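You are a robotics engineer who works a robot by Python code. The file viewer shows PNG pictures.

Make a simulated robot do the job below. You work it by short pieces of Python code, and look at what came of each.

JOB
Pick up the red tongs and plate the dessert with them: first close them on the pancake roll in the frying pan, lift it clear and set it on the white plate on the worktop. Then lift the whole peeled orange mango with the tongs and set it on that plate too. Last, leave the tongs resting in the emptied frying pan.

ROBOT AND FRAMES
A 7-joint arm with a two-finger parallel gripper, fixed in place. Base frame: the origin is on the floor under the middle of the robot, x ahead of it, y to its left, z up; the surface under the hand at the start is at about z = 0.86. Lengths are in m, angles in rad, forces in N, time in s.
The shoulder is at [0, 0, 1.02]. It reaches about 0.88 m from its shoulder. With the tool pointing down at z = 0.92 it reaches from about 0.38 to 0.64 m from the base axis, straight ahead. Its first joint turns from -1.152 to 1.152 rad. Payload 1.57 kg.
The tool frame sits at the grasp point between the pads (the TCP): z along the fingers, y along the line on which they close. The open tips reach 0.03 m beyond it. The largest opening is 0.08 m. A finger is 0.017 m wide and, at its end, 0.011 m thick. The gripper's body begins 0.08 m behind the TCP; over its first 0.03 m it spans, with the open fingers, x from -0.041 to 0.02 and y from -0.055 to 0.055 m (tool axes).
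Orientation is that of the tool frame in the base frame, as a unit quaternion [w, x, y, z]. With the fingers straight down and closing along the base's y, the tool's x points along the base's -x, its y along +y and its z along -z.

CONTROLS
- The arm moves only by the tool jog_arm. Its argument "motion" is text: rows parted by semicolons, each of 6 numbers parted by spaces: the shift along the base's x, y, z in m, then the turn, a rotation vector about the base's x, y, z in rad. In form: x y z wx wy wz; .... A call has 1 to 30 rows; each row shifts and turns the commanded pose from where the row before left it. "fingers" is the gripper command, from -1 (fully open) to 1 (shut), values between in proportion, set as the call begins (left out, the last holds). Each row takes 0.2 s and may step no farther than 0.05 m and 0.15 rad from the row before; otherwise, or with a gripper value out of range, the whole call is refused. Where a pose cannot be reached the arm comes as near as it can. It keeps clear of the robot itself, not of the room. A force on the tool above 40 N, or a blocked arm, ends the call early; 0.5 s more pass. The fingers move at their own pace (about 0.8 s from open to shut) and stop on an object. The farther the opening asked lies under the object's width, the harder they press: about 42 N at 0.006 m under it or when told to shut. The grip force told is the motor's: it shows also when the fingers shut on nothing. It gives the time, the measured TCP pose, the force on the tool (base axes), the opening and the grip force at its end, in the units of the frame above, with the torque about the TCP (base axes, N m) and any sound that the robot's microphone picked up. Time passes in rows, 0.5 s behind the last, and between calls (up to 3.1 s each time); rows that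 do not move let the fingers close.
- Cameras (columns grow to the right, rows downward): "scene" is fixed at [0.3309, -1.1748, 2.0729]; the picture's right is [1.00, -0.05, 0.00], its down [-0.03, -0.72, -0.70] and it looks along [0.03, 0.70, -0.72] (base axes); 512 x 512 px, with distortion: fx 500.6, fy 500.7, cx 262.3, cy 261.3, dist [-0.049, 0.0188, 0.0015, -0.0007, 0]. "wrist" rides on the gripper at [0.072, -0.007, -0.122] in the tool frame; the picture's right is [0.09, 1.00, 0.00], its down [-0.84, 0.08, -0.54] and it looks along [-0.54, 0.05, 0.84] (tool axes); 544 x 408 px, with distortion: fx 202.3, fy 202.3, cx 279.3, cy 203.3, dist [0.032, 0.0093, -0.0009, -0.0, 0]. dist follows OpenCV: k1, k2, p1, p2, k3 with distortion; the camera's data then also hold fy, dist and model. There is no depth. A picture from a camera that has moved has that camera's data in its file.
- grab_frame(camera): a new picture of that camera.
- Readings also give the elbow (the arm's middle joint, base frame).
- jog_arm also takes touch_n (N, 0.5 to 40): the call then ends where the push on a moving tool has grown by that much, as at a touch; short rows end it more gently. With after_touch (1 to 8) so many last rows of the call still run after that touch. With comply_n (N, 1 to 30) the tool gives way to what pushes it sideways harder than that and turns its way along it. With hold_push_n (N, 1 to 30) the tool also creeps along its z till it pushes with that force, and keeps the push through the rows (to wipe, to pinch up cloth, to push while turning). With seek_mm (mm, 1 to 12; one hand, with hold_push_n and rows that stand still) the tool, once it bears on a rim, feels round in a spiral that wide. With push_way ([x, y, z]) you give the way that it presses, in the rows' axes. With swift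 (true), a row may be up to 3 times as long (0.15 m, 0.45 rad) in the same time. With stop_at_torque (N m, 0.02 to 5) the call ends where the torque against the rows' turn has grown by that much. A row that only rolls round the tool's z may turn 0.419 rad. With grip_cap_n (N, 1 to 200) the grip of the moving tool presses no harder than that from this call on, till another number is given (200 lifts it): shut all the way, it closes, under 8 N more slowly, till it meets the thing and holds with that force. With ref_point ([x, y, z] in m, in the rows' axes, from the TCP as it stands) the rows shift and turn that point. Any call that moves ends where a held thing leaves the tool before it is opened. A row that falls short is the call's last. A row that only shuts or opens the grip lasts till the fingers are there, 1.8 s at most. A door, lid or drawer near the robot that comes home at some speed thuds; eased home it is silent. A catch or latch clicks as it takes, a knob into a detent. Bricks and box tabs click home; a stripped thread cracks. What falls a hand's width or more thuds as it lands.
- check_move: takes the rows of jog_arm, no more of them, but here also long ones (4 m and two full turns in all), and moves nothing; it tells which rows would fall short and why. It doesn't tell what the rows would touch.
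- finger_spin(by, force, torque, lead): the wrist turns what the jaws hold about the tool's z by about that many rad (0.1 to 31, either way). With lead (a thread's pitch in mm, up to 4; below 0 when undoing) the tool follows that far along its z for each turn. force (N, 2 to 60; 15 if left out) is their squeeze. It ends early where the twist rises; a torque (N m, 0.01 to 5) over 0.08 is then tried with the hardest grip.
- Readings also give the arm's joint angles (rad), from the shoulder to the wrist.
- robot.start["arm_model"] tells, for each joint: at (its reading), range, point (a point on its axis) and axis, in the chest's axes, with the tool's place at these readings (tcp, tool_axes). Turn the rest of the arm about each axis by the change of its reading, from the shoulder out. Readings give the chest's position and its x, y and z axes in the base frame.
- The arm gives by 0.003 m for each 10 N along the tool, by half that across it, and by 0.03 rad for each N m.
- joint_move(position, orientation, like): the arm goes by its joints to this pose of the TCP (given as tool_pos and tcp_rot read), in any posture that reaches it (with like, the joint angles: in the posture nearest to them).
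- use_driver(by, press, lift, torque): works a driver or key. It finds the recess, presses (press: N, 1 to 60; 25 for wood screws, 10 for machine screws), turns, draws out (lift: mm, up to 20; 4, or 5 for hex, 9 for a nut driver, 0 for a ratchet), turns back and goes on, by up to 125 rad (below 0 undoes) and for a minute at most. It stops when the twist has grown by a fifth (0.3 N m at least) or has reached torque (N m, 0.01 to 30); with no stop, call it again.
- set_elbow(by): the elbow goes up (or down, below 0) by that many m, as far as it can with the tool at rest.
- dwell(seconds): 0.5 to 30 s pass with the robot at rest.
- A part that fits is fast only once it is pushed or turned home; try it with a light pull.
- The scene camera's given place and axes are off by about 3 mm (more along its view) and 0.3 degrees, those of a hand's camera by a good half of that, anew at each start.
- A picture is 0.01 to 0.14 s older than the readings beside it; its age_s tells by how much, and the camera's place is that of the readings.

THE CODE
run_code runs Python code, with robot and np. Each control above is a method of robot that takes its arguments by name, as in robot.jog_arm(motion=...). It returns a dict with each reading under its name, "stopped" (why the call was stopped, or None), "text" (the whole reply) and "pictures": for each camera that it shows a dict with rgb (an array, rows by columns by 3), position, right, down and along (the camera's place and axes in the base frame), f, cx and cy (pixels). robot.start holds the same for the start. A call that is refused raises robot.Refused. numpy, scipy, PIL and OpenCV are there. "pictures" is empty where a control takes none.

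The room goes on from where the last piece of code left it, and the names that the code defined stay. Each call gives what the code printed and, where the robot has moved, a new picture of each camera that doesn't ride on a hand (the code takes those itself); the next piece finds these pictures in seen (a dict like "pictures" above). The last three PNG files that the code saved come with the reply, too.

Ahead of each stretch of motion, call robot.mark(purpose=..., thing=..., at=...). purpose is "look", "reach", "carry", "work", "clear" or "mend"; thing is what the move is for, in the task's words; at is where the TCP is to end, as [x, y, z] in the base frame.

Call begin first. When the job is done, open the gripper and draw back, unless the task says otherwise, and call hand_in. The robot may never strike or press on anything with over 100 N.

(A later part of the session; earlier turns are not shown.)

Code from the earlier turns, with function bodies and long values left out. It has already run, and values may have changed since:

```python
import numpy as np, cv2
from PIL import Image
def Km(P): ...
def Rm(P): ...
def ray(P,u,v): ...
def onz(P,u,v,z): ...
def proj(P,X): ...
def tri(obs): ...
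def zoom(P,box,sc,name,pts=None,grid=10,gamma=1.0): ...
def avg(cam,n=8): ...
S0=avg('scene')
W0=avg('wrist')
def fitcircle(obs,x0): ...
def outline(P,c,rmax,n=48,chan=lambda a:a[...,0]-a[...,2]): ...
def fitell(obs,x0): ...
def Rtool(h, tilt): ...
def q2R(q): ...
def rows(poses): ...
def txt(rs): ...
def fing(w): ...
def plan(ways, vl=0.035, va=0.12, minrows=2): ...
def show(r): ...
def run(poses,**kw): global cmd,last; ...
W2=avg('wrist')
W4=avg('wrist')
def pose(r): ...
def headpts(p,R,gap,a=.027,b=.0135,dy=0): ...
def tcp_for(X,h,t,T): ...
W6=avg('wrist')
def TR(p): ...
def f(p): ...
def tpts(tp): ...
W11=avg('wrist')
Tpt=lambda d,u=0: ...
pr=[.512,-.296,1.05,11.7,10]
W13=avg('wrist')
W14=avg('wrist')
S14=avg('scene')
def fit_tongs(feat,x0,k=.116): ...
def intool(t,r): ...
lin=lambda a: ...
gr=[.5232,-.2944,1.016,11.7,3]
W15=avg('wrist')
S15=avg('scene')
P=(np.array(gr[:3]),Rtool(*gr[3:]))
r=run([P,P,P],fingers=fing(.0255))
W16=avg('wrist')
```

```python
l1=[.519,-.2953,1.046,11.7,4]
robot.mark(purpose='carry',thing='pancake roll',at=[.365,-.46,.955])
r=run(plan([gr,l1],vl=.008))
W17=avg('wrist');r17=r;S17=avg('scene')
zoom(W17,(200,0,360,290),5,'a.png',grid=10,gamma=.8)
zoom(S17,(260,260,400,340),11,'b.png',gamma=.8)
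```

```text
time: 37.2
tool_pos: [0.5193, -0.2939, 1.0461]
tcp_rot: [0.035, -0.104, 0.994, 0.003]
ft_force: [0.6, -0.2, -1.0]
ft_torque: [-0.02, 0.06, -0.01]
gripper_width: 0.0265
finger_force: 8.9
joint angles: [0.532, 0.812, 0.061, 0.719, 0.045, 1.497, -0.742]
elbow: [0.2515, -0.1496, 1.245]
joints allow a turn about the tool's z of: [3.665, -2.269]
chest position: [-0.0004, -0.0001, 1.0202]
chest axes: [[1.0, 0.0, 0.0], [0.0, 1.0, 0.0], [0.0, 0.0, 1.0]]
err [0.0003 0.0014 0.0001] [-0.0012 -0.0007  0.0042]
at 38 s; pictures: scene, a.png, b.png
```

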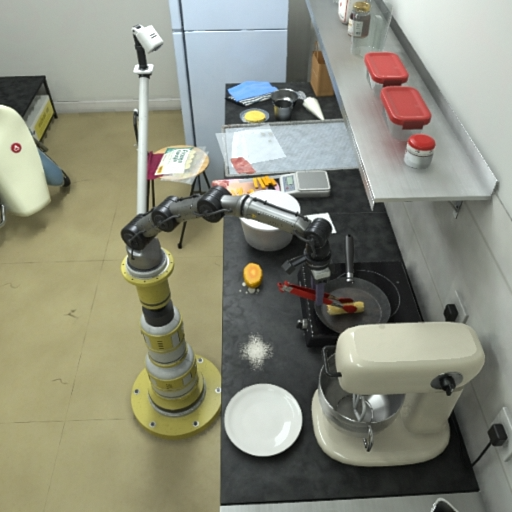

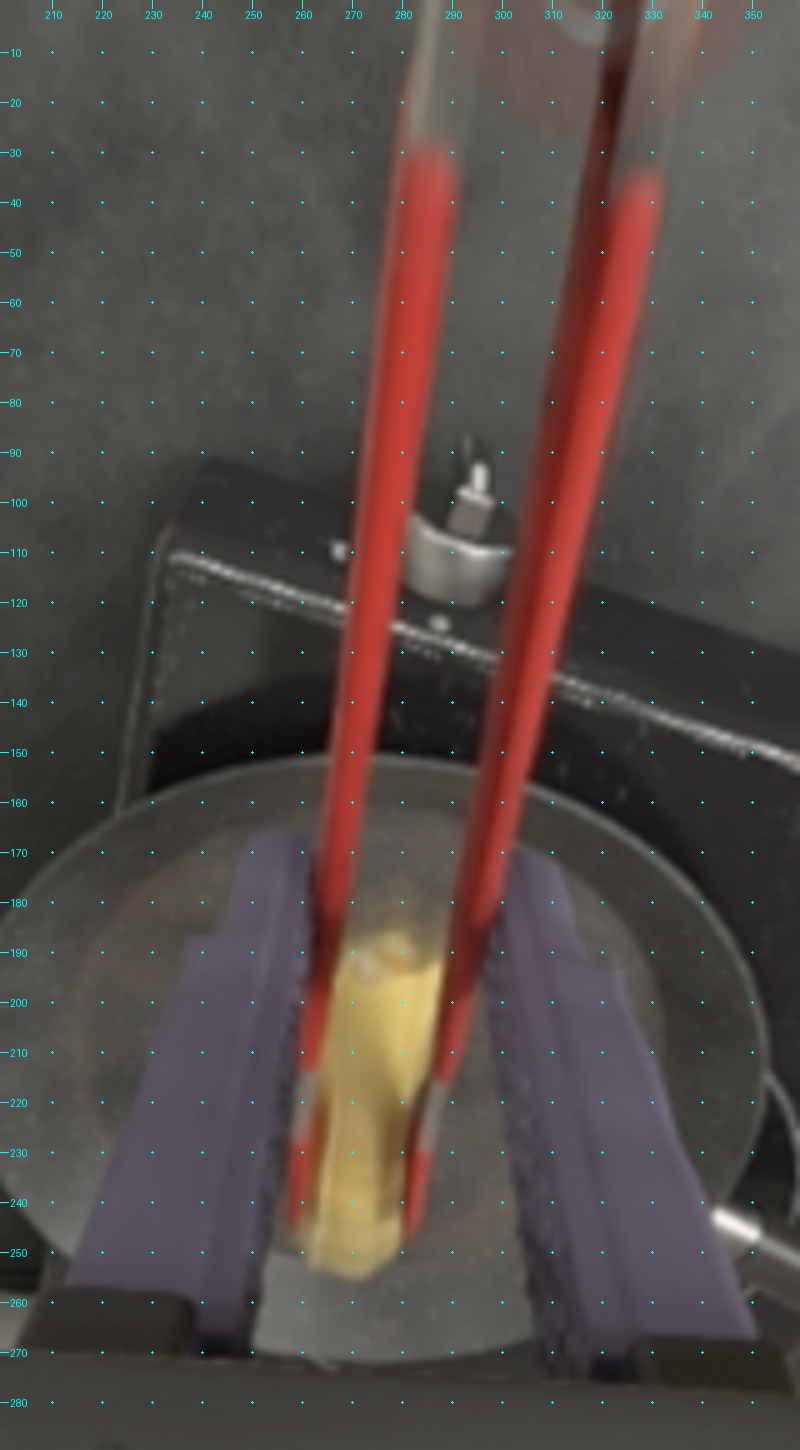

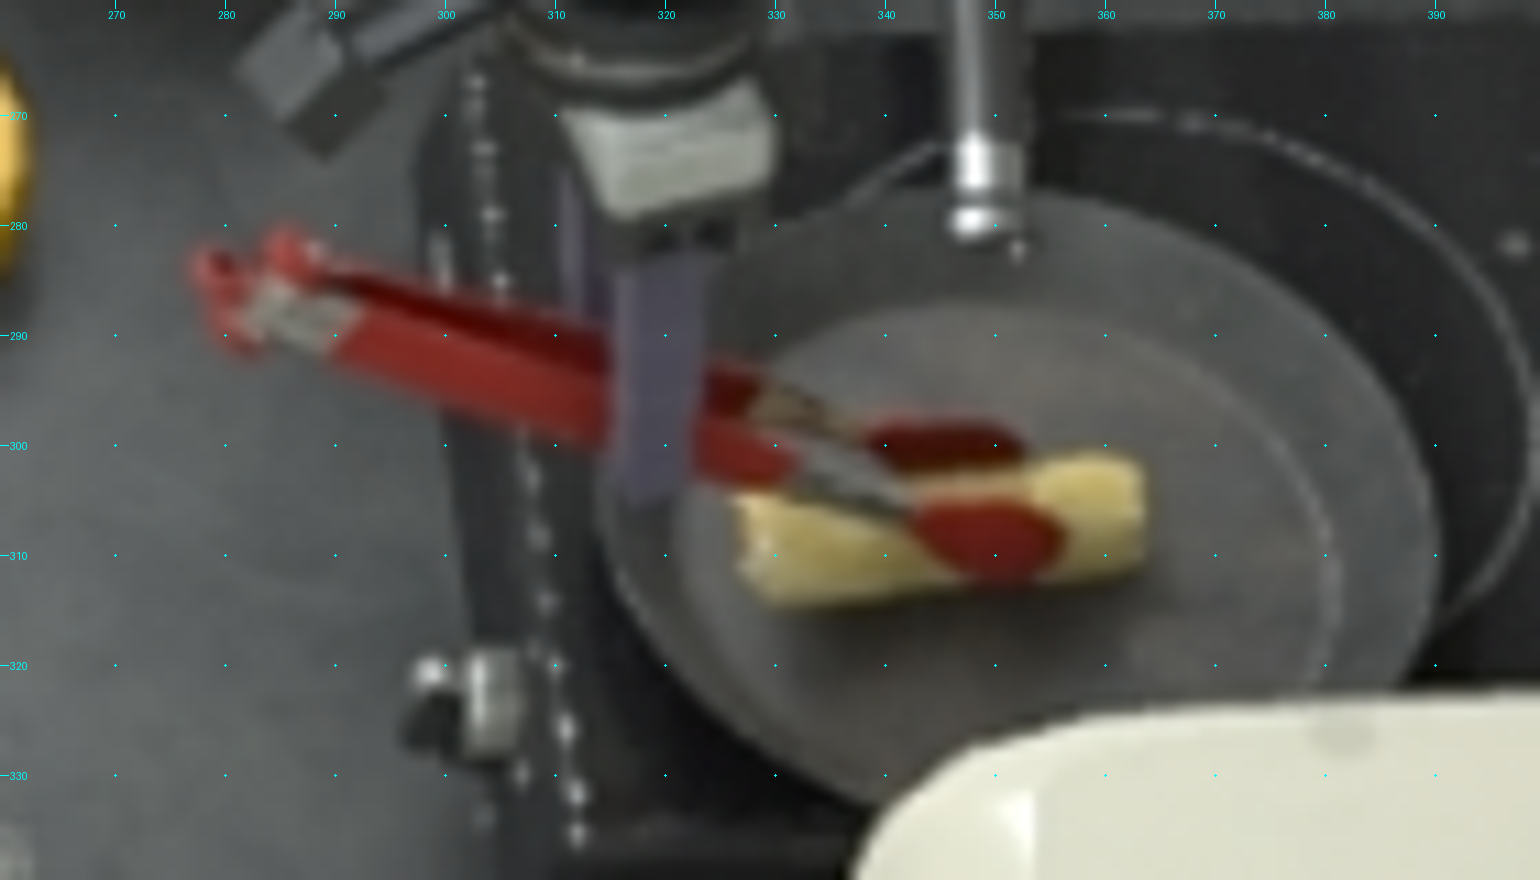

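```python
def snap(cam):
    robot.grab_frame(camera=cam); return robot.grab_frame(camera=cam)['pictures'][cam]
def seq(n=10):
    return [robot.grab_frame(camera='wrist')['pictures']['wrist'] for i in range(n)]
def strip(Ps,name,box=(220,0,350,290),sc=3):
    ims=[]
    for Pp in Ps: zoom(Pp,box,sc,'/tmp/t.bmp',grid=20,gamma=.8); ims.append(np.array(Image.open('/tmp/t.bmp')))
    Image.fromarray(np.hstack(ims)).save(name)
P=(np.array(l1[:3]),Rtool(*l1[3:]))
robot.mark(purpose='mend',thing='pancake roll',at=l1[:3])
r=run([P,P],fingers=fing(.020))
Wa=snap('wrist')
l2=[.515,-.296,1.056,11.7,13]
robot.mark(purpose='carry',thing='pancake roll',at=[.365,-.46,.955])
r=run(plan([l1,l2],vl=.008,va=.05))
Ws=seq(12);r18=r;S18=avg('scene');W18=avg('wrist')
strip([Wa,Ws[0],Ws[5],W18],'a.png')
zoom(S18,(260,260,400,340),11,'b.png',gamma=.8)
```

```text
time: 39.1
tool_pos: [0.5195, -0.2939, 1.0463]
tcp_rot: [0.035, -0.104, 0.994, 0.003]
ft_force: [-0.3, 0.4, -1.2]
mean force: [-0.29, 0.02, -1.46]
ft_torque: [0.01, -0.01, -0.02]
gripper_width: 0.0223
finger_force: 18.5
joint angles: [0.532, 0.812, 0.061, 0.719, 0.047, 1.497, -0.742]
elbow: [0.2515, -0.1496, 1.245]
joints allow a turn about the tool's z of: [3.665, -2.269]
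chest position: [-0.0004, -0.0001, 1.0202]
chest axes: [[1.0, 0.0, 0.0], [0.0, 1.0, 0.0], [0.0, 0.0, 1.0]]
err [0.0005 0.0014 0.0003] [-0.0012 -0.0007  0.0042]
time: 40.7
tool_pos: [0.5142, -0.2966, 1.0568]
tcp_rot: [0.11, -0.104, 0.988, 0.011]
ft_force: [-0.1, -0.7, -2.5]
ft_torque: [-0.02, 0.1, -0.01]
gripper_width: 0.0224
finger_force: 14.3
joint angles: [0.579, 0.661, 0.136, 0.881, 0.162, 1.306, -0.819]
elbow: [0.2216, -0.1468, 1.2746]
joints allow a turn about the tool's z of: [3.84, -2.094]
chest position: [-0.0004, -0.0001, 1.0202]
chest axes: [[1.0, 0.0, 0.0], [0.0, 1.0, 0.0], [0.0, 0.0, 1.0]]
err [-0.0008 -0.0006  0.0008] [-0.0022  0.0049  0.0054]
at 41 s; pictures: scene, a.png, b.png
```

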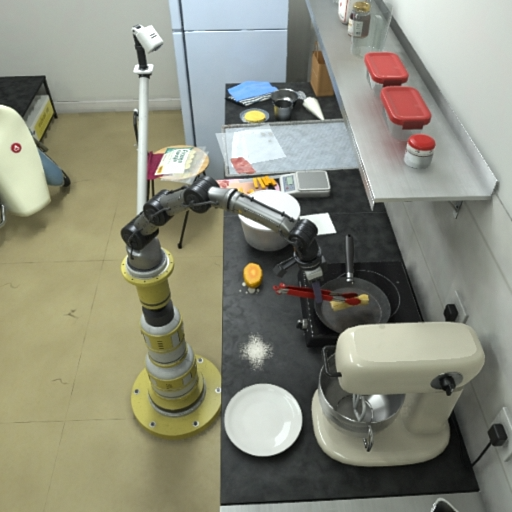

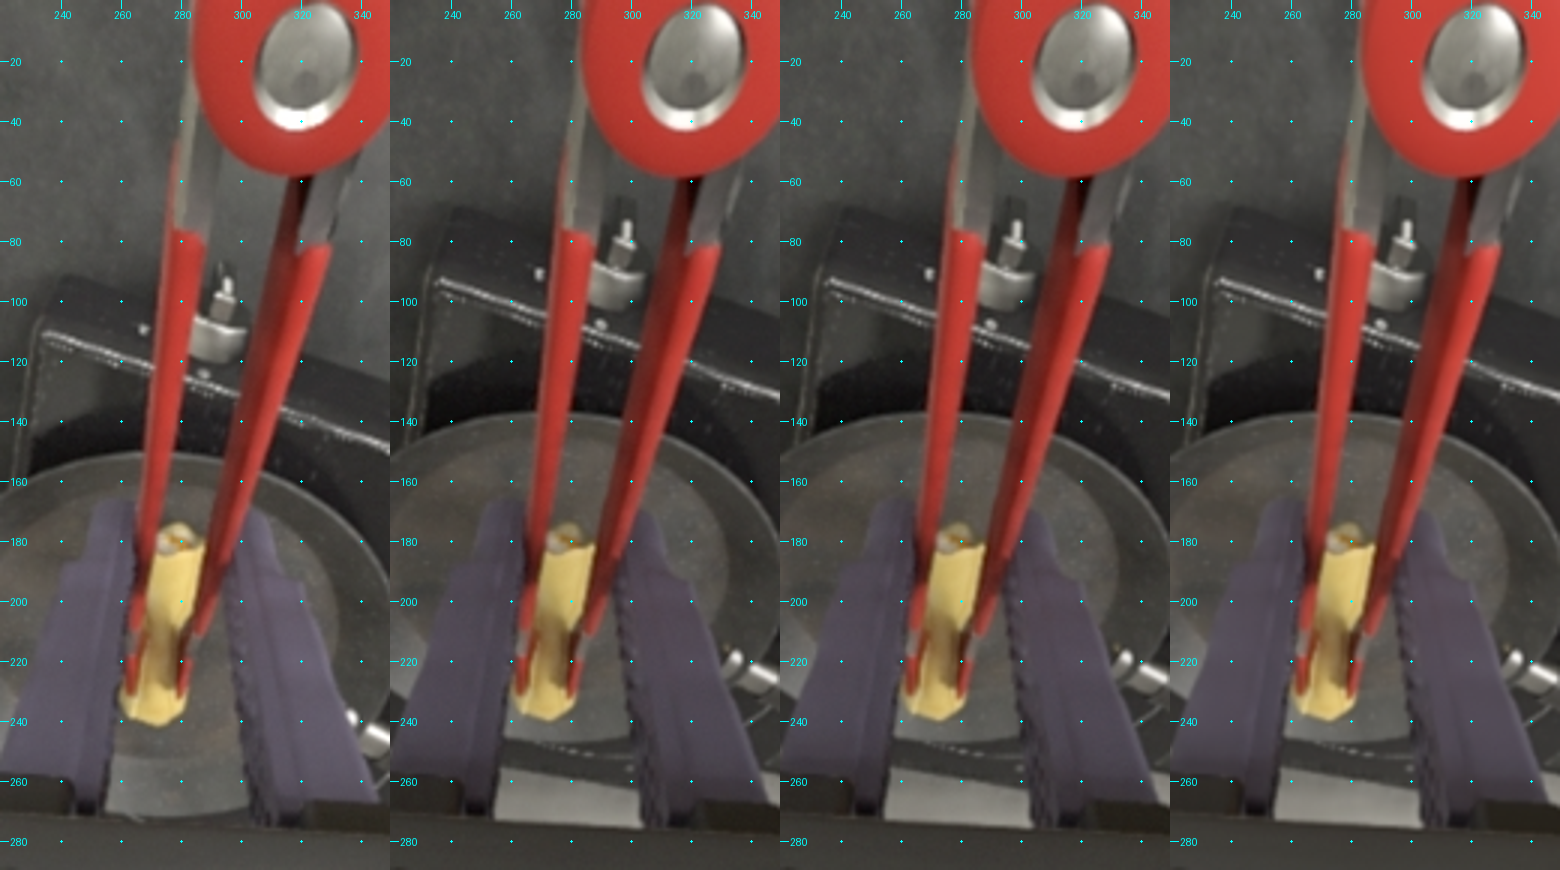

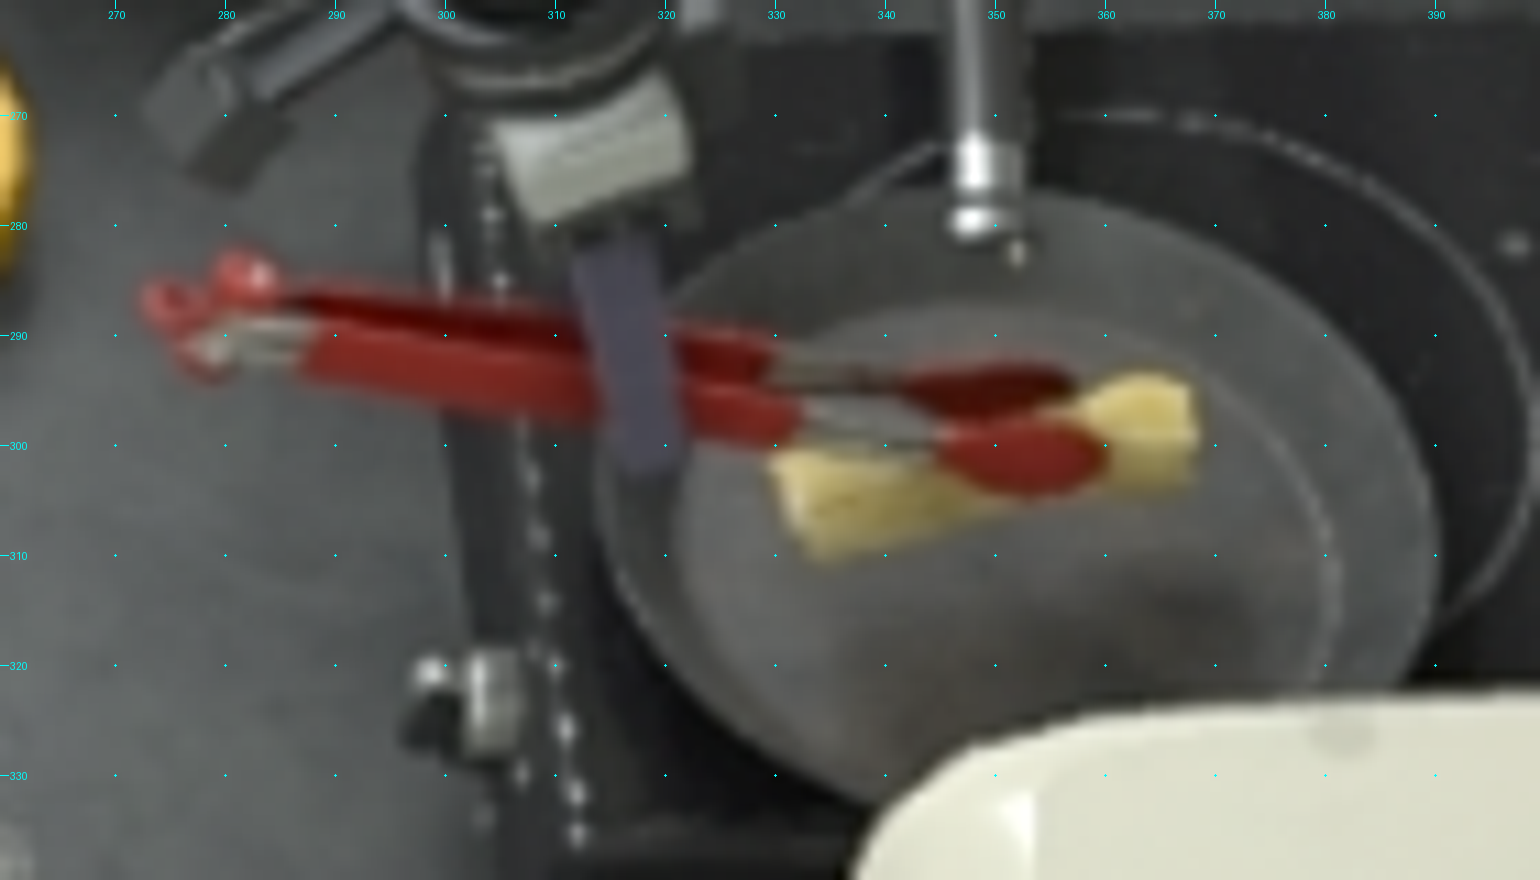

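```python
zoom(W18,(240,160,320,250),12,'a.png',gamma=.8)
p,R=pose(r18)
A,e1=tri([(S18,331.5,305.5),(W18,278,178.5)]);B,e2=tri([(S18,367.5,299),(W18,271,234)]); print(A,e1,B,e2)
f18=[(W18,(281,77),(.02,-1,.011)),(W18,(324,81.5),(.02,1,.011)),(W18,(320.5,20),(0,0,.015)),(W18,(262.8,231),(.254,-1,.0135)),(W18,(280,232.5),(.254,1,.0135)),(S18,(332.3,297),(.161,-1,.005)),(S18,(330,291.5),(.161,1,.005)),(S18,(360.5,301.5),(.264,-1,0)),(S18,(357.3,295.3),(.264,1,0)),(S18,(282,284.5),(0,0,.015))]
t18,e=fit_tongs(f18,[.42,-.31,1.1,11,25,0],.03); print(t18,e); intool(t18,r18)
print('corner',t18[:3]+TR(t18)@[.264,0,-.014],'head',t18[:3]+TR(t18)@[.236,0,0])
pl4=[(W4,*q) for q in [(260,208.7),(280,209.7),(300,214.3),(250,242.3),(275,245),(300,242.7),(310,238.5)]]+[(W2,*q) for q in [(260,246.6),(319.7,261),(280,269.5),(300,250.3),(230,264)]]
plS=[(S0,*q) for q in [(223.9,420),(262,383.1),(301.7,419),(262,455.5),(241,389.8),(285,389.8)]]+[(W0,*q) for q in [(66.8,118),(102,88),(181.7,159),(147,190.7),(140,97.3),(100,172.7)]]
print(fitcircle(pl4+plS,[.36,-.57,.88,.1]),fitcircle(pl4+plS[6:],[.36,-.57,.88,.1]))
AT=R.T@(A-p);BT=R.T@(B-p); print(AT,BT)
pp=[.365,-.458,.985,-75,13]
pl=plan([l2,[.475,-.296,1.082,-4,13],[.385,-.345,1.07,-58,13],pp],vl=.022,va=.085)
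for q,Q in pl:
    a=q+Q@AT;b=q+Q@BT; print(a,b,round(np.hypot(*(b[:2]-[.587,-.584])),3),round(np.hypot(*(a[:2]-[.632,-.272])),3))
zoom(S0,(215,375,310,462),12,'b.png',gamma=4)
```

```text
[ 0.5708 -0.2823  0.9637] [0.0011, 0.0011] [ 0.6783 -0.2627  0.9662] [0.0032, 0.0032]
[ 0.4172 -0.3141  1.079  11.399  24.4172  0.0285  0.0269] [ 0.9  0.6 -0.6  0.5 -0.2 -0.7 -0.  -0.   0.  -0.2 -0.1 -0.4 -0.2 -0.2
  0.4  0.2  0.3 -0.   0.1  0.3  0. ]
hingeT [ 0.0912  0.0031 -0.0433] phi 37.11792147901014 d at front edge 0.12509797818747478 z there 0.03220417538299788 tipT [-0.1193  0.0006  0.116 ]
corner [ 0.6472 -0.2677  0.9571] head [ 0.6278 -0.2716  0.9814]
(array([ 0.3587, -0.5739,  0.8793,  0.1012]), np.float64(0.006538126647564355)) (array([ 0.3578, -0.5739,  0.8793,  0.102 ]), np.float64(0.0060469518191788585))
[-0.0364  0.0023  0.1037] [-0.1436 -0.0009  0.1253]
[ 0.568  -0.2834  0.9667] [ 0.6762 -0.2675  0.9697] 0.329 0.065
[ 0.5598 -0.2867  0.9739] [ 0.6686 -0.2769  0.977 ] 0.318 0.074
[ 0.5476 -0.2917  0.9837] [ 0.6569 -0.2911  0.9868] 0.301 0.087
[ 0.5362 -0.2967  0.989 ] [ 0.6452 -0.3054  0.992 ] 0.285 0.099
[ 0.5259 -0.302   0.9891] [ 0.6337 -0.3199  0.9922] 0.268 0.11
[ 0.5157 -0.3081  0.9889] [ 0.6216 -0.3351  0.992 ] 0.251 0.122
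[ 0.5055 -0.3149  0.9885] [ 0.6087 -0.3508  0.9916] 0.234 0.134
[ 0.4953 -0.3223  0.9879] [ 0.5951 -0.3668  0.991 ] 0.217 0.146
[ 0.485  -0.3302  0.9872] [ 0.5807 -0.383   0.9903] 0.201 0.158
[ 0.4746 -0.3385  0.9864] [ 0.5654 -0.3993  0.9895] 0.186 0.171
[ 0.4641 -0.3474  0.9853] [ 0.5495 -0.4156  0.9884] 0.173 0.184
[ 0.4535 -0.3567  0.984 ] [ 0.5328 -0.4319  0.9871] 0.161 0.198
[ 0.4428 -0.3666  0.9825] [ 0.5154 -0.4483  0.9856] 0.153 0.212
[ 0.4321 -0.3774  0.9806] [ 0.4976 -0.4649  0.9837] 0.149 0.226
[ 0.4215 -0.3893  0.9781] [ 0.4793 -0.4821  0.9812] 0.148 0.241
[ 0.411  -0.4053  0.9724] [ 0.4607 -0.5027  0.9754] 0.15 0.258
[ 0.4028 -0.4248  0.9602] [ 0.4459 -0.5252  0.9633] 0.153 0.276
[ 0.3968 -0.4433  0.947 ] [ 0.4352 -0.5456  0.9501] 0.157 0.291
[ 0.3921 -0.4612  0.9334] [ 0.4265 -0.565   0.9365] 0.162 0.306
[ 0.3883 -0.479   0.9196] [ 0.4192 -0.5838  0.9227] 0.168 0.32
[ 0.385  -0.4966  0.9059] [ 0.4129 -0.6023  0.9089] 0.175 0.334
[ 0.3832 -0.5083  0.8967] [ 0.4093 -0.6145  0.8998] 0.18 0.343
[ 0.3824 -0.5142  0.8922] [ 0.4076 -0.6206  0.8953] 0.183 0.348
at 41 s; pictures: a.png, b.png
```

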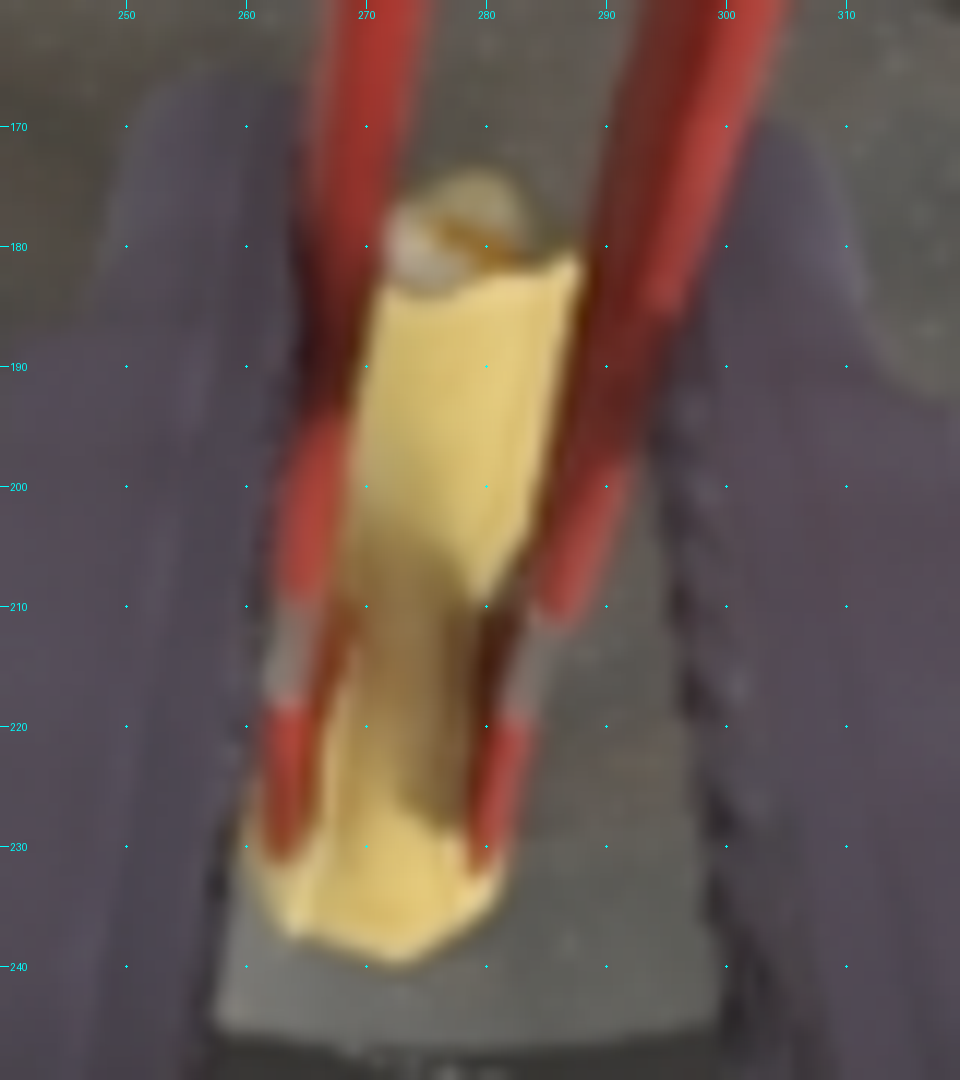

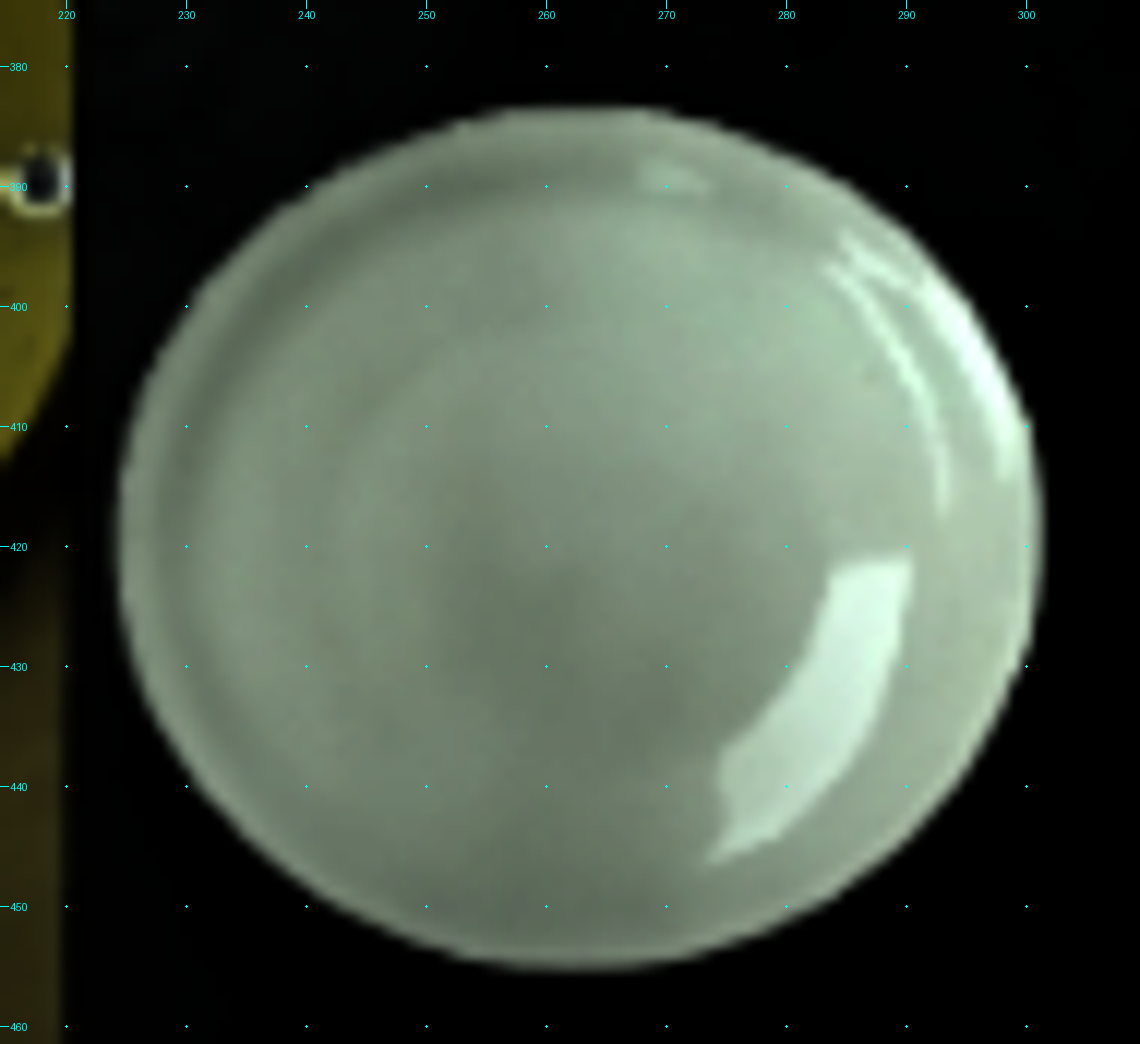

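```python
pp=[.364,-.456,.990,-75,12.5]
pl=plan([l2,[.475,-.296,1.082,-4,13],[.382,-.342,1.07,-58,13],pp],vl=.022,va=.085)
robot.mark(purpose='carry',thing='pancake roll',at=[.364,-.456,.969])
r=run(pl)
r19=r;S19=avg('scene');W19=avg('wrist')
zoom(W19,(170,0,390,290),5,'a.png',gamma=1.5)
zoom(S19,(205,320,330,462),9,'b.png',gamma=1.2)
```

```text
time: 45.7
tool_pos: [0.3632, -0.4548, 0.99]
tcp_rot: [0.087, 0.602, 0.791, -0.067]
ft_force: [0.0, -1.0, -1.5]
ft_torque: [0.06, 0.04, -0.01]
gripper_width: 0.0219
finger_force: 13.5
joint angles: [0.862, 0.569, 0.272, 1.08, -0.112, 1.025, 0.489]
elbow: [0.1675, -0.1916, 1.278]
joints allow a turn about the tool's z of: [2.443, -3.491]
chest position: [-0.0004, -0.0001, 1.0202]
chest axes: [[1.0, 0.0, 0.0], [0.0, 1.0, 0.0], [0.0, 0.0, 1.0]]
err [-0.0008  0.0012  0.    ] [-0.0021  0.0007  0.0078]
at 46 s; pictures: scene, a.png, b.png
```

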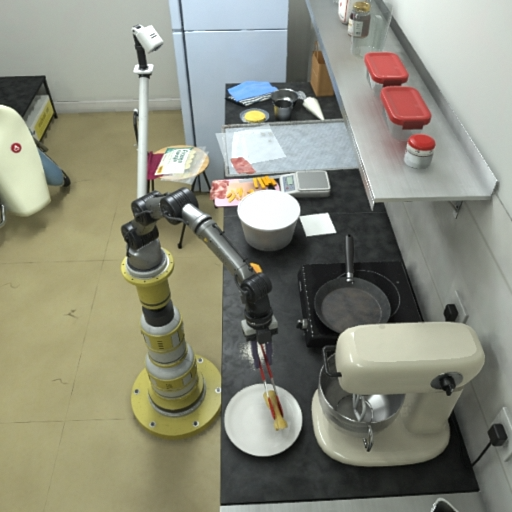

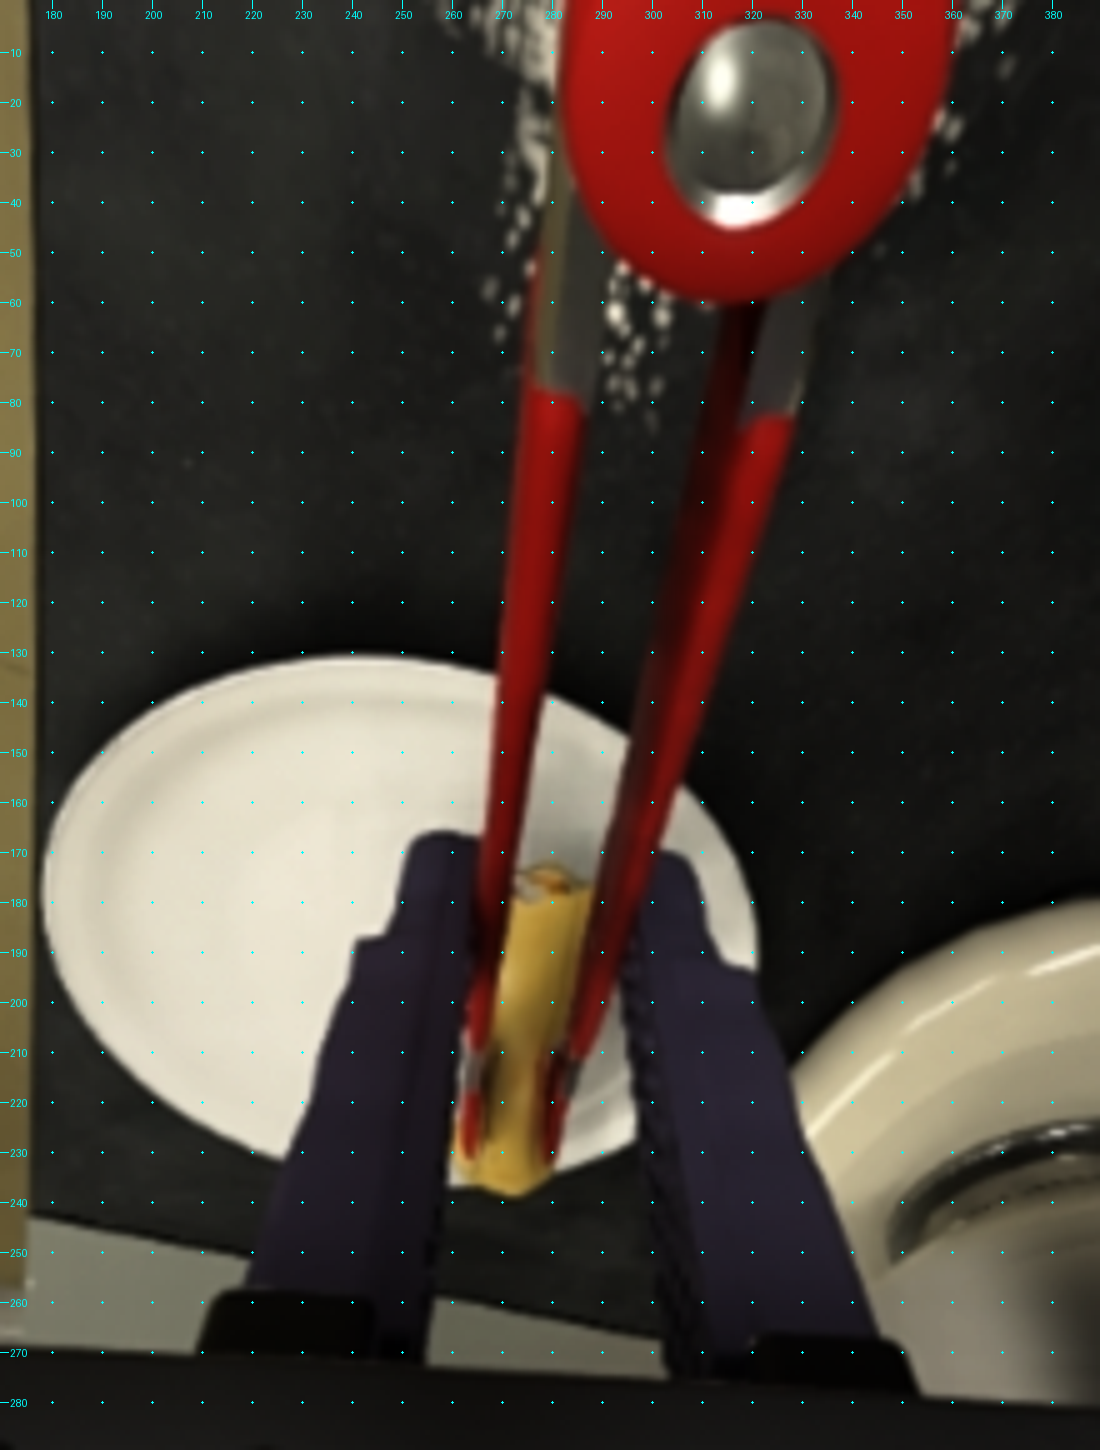

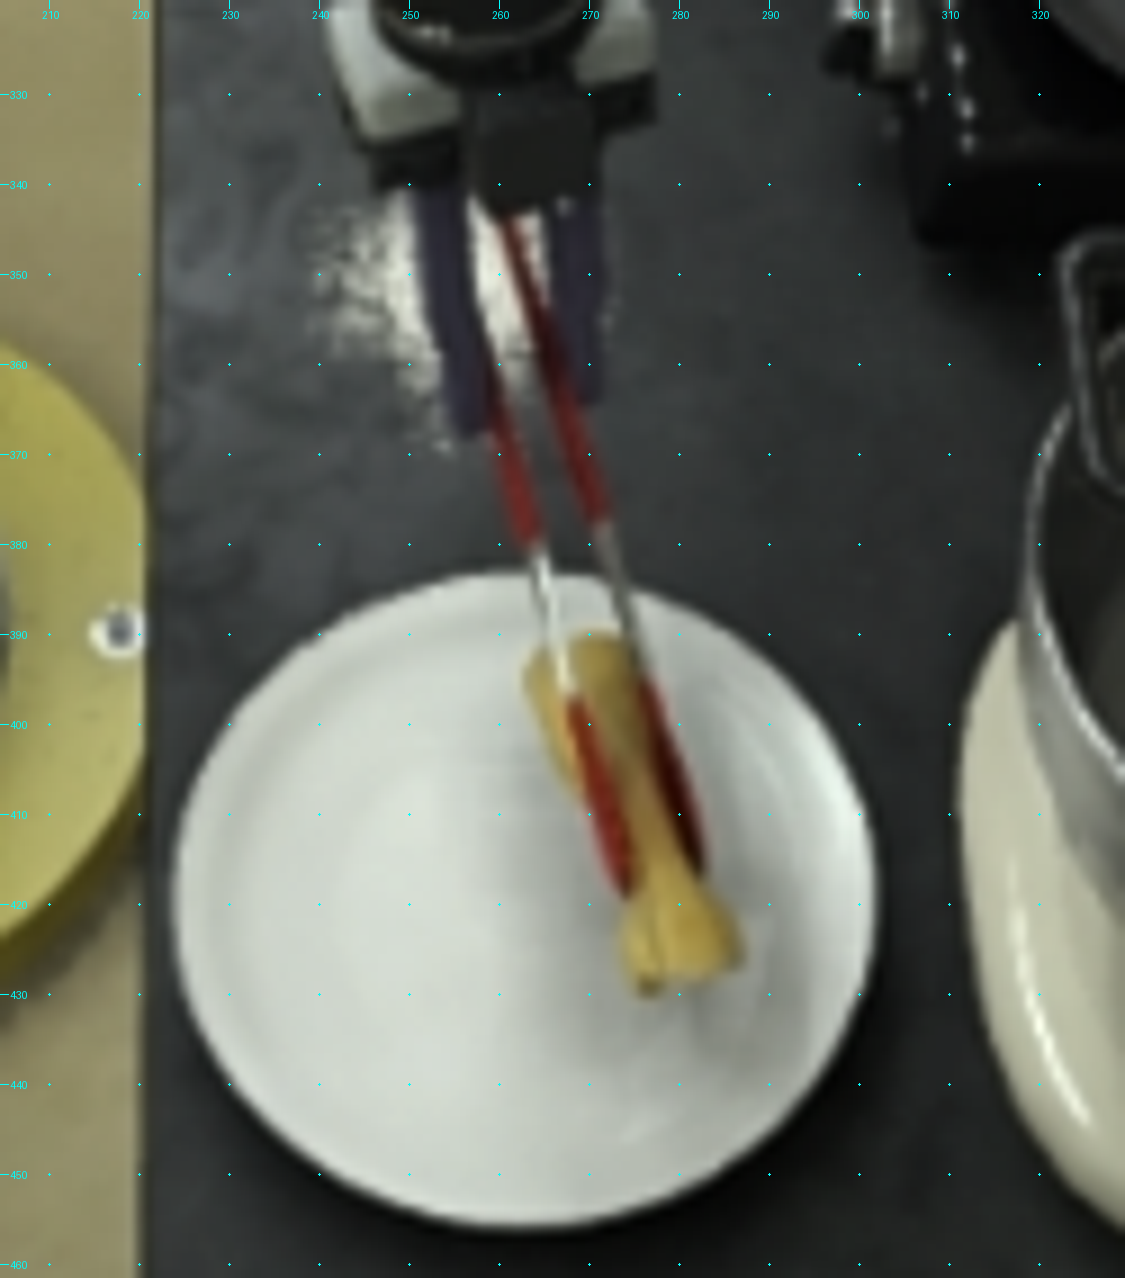

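```python
pd=[.3645,-.457,.964,-75,12]
r=run(plan([pp,pd],vl=.007))
r20=r;S20=avg('scene');W20=avg('wrist')
zoom(W20,(170,0,390,290),5,'a.png',gamma=1.5)
zoom(S20,(205,320,330,462),9,'b.png',gamma=1.2)
```

```text
time: 47.2
tool_pos: [0.3618, -0.4561, 0.9637]
tcp_rot: [0.087, 0.602, 0.791, -0.064]
ft_force: [-0.3, 0.0, -0.9]
ft_torque: [-0.03, -0.06, 0.03]
gripper_width: 0.0219
finger_force: 13.2
joint angles: [0.866, 0.578, 0.304, 1.103, -0.108, 0.963, 0.489]
elbow: [0.1686, -0.1978, 1.272]
joints allow a turn about the tool's z of: [2.443, -3.491]
chest position: [-0.0004, -0.0001, 1.0202]
chest axes: [[1.0, 0.0, 0.0], [0.0, 1.0, 0.0], [0.0, 0.0, 1.0]]
err [-0.0027  0.0009 -0.0003] [-0.0058 -0.0052  0.0083]
at 47 s; pictures: scene, a.png, b.png
```

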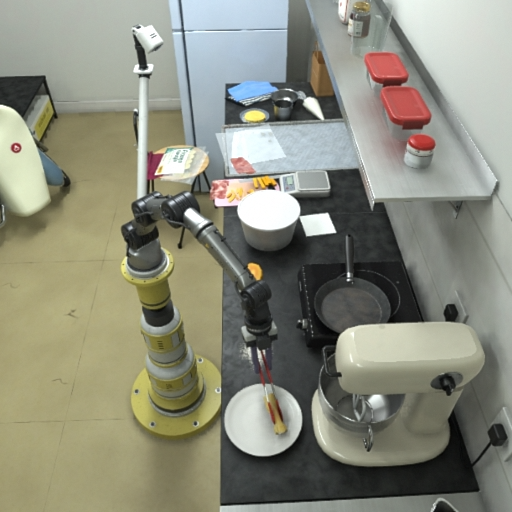

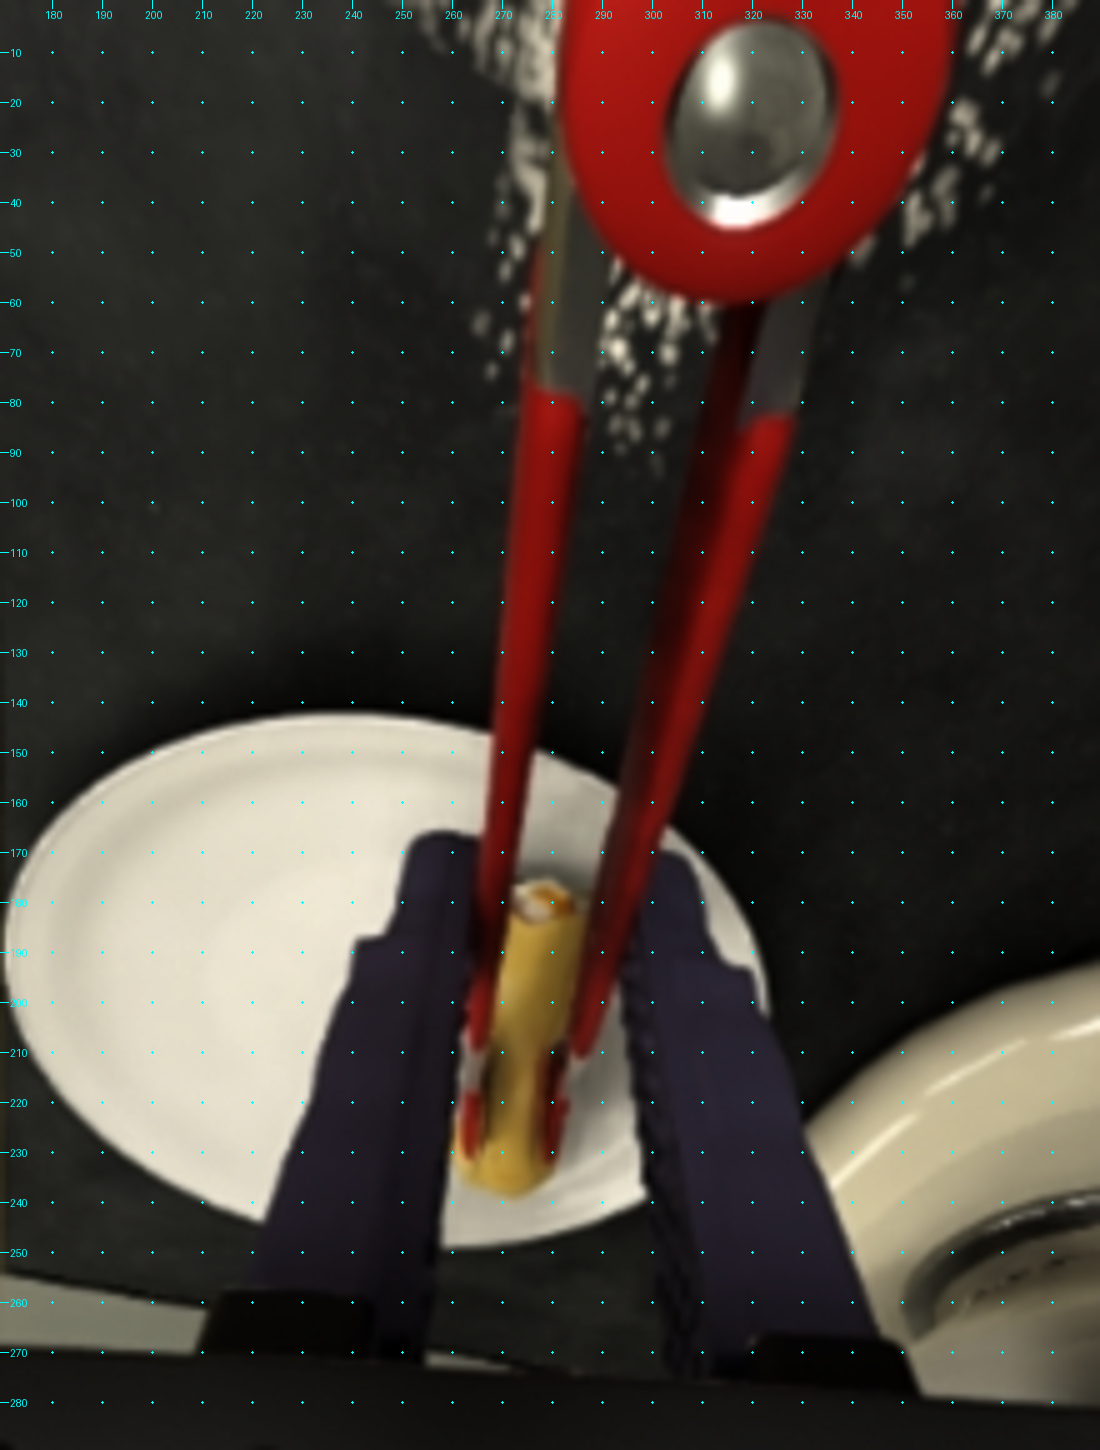

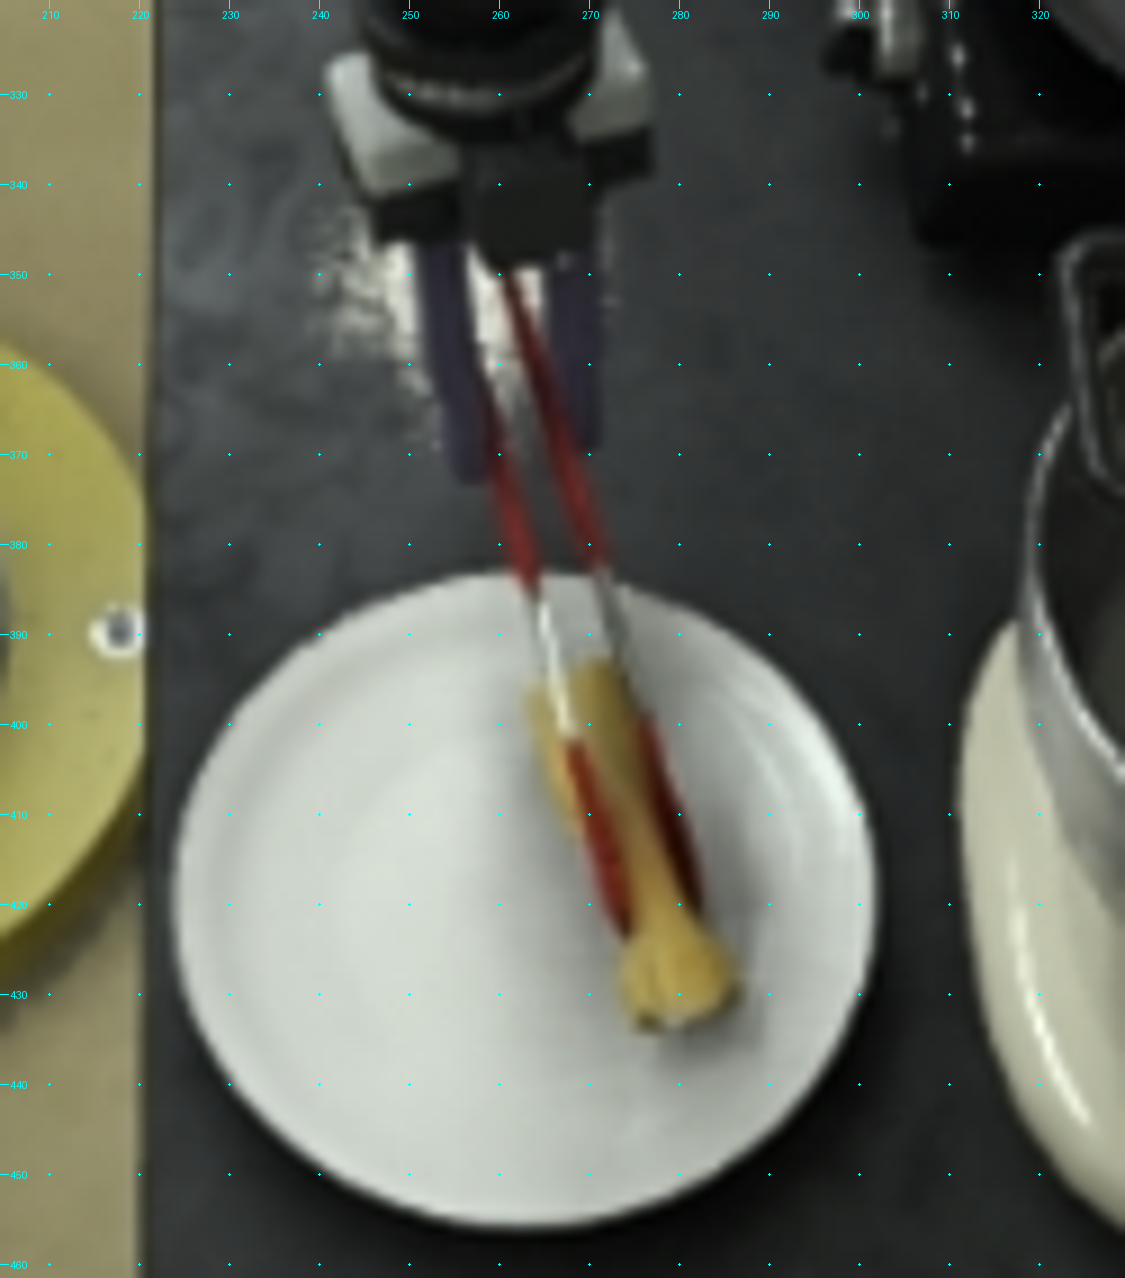

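```python
pd2=[.3665,-.4565,.959,-75,12]
r=run(plan([pd,pd2],vl=.007))
pd3=[.3660,-.4545,.953,-75,11]
robot.mark(purpose='clear',thing='pancake roll',at=[.36,-.42,1.0])
r=run(plan([pd2,pd3],vl=.007),fingers=fing(.036))
r21=r;S21=avg('scene');W21=avg('wrist')
zoom(W21,(170,0,390,290),5,'a.png',gamma=1.2)
zoom(S21,(205,320,330,462),9,'b.png',gamma=1.2)
```

```text
time: 48.1
tool_pos: [0.3646, -0.4563, 0.9605]
tcp_rot: [0.085, 0.603, 0.791, -0.065]
ft_force: [0.1, 1.0, -0.8]
ft_torque: [-0.05, 0.0, -0.05]
gripper_width: 0.0219
finger_force: 13.3
joint angles: [0.862, 0.588, 0.304, 1.096, -0.112, 0.962, 0.497]
elbow: [0.1713, -0.2022, 1.267]
joints allow a turn about the tool's z of: [2.443, -3.491]
chest position: [-0.0004, -0.0001, 1.0202]
chest axes: [[1.0, 0.0, 0.0], [0.0, 1.0, 0.0], [0.0, 0.0, 1.0]]
err [-0.0019  0.0002  0.0015] [-0.0048 -0.001   0.0063]
time: 49.0
tool_pos: [0.3642, -0.4546, 0.9524]
tcp_rot: [0.079, 0.605, 0.79, -0.057]
ft_force: [-0.2, 0.4, -0.8]
ft_torque: [0.04, -0.02, 0.0]
gripper_width: 0.0342
finger_force: 2.6
joint angles: [0.864, 0.599, 0.307, 1.094, -0.096, 0.963, 0.489]
elbow: [0.1758, -0.202, 1.2637]
joints allow a turn about the tool's z of: [2.443, -3.491]
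chest position: [-0.0004, -0.0001, 1.0202]
chest axes: [[1.0, 0.0, 0.0], [0.0, 1.0, 0.0], [0.0, 0.0, 1.0]]
err [-0.0018 -0.0001 -0.0006] [-0.0016 -0.0062  0.0024]
at 49 s; pictures: scene, a.png, b.png
```

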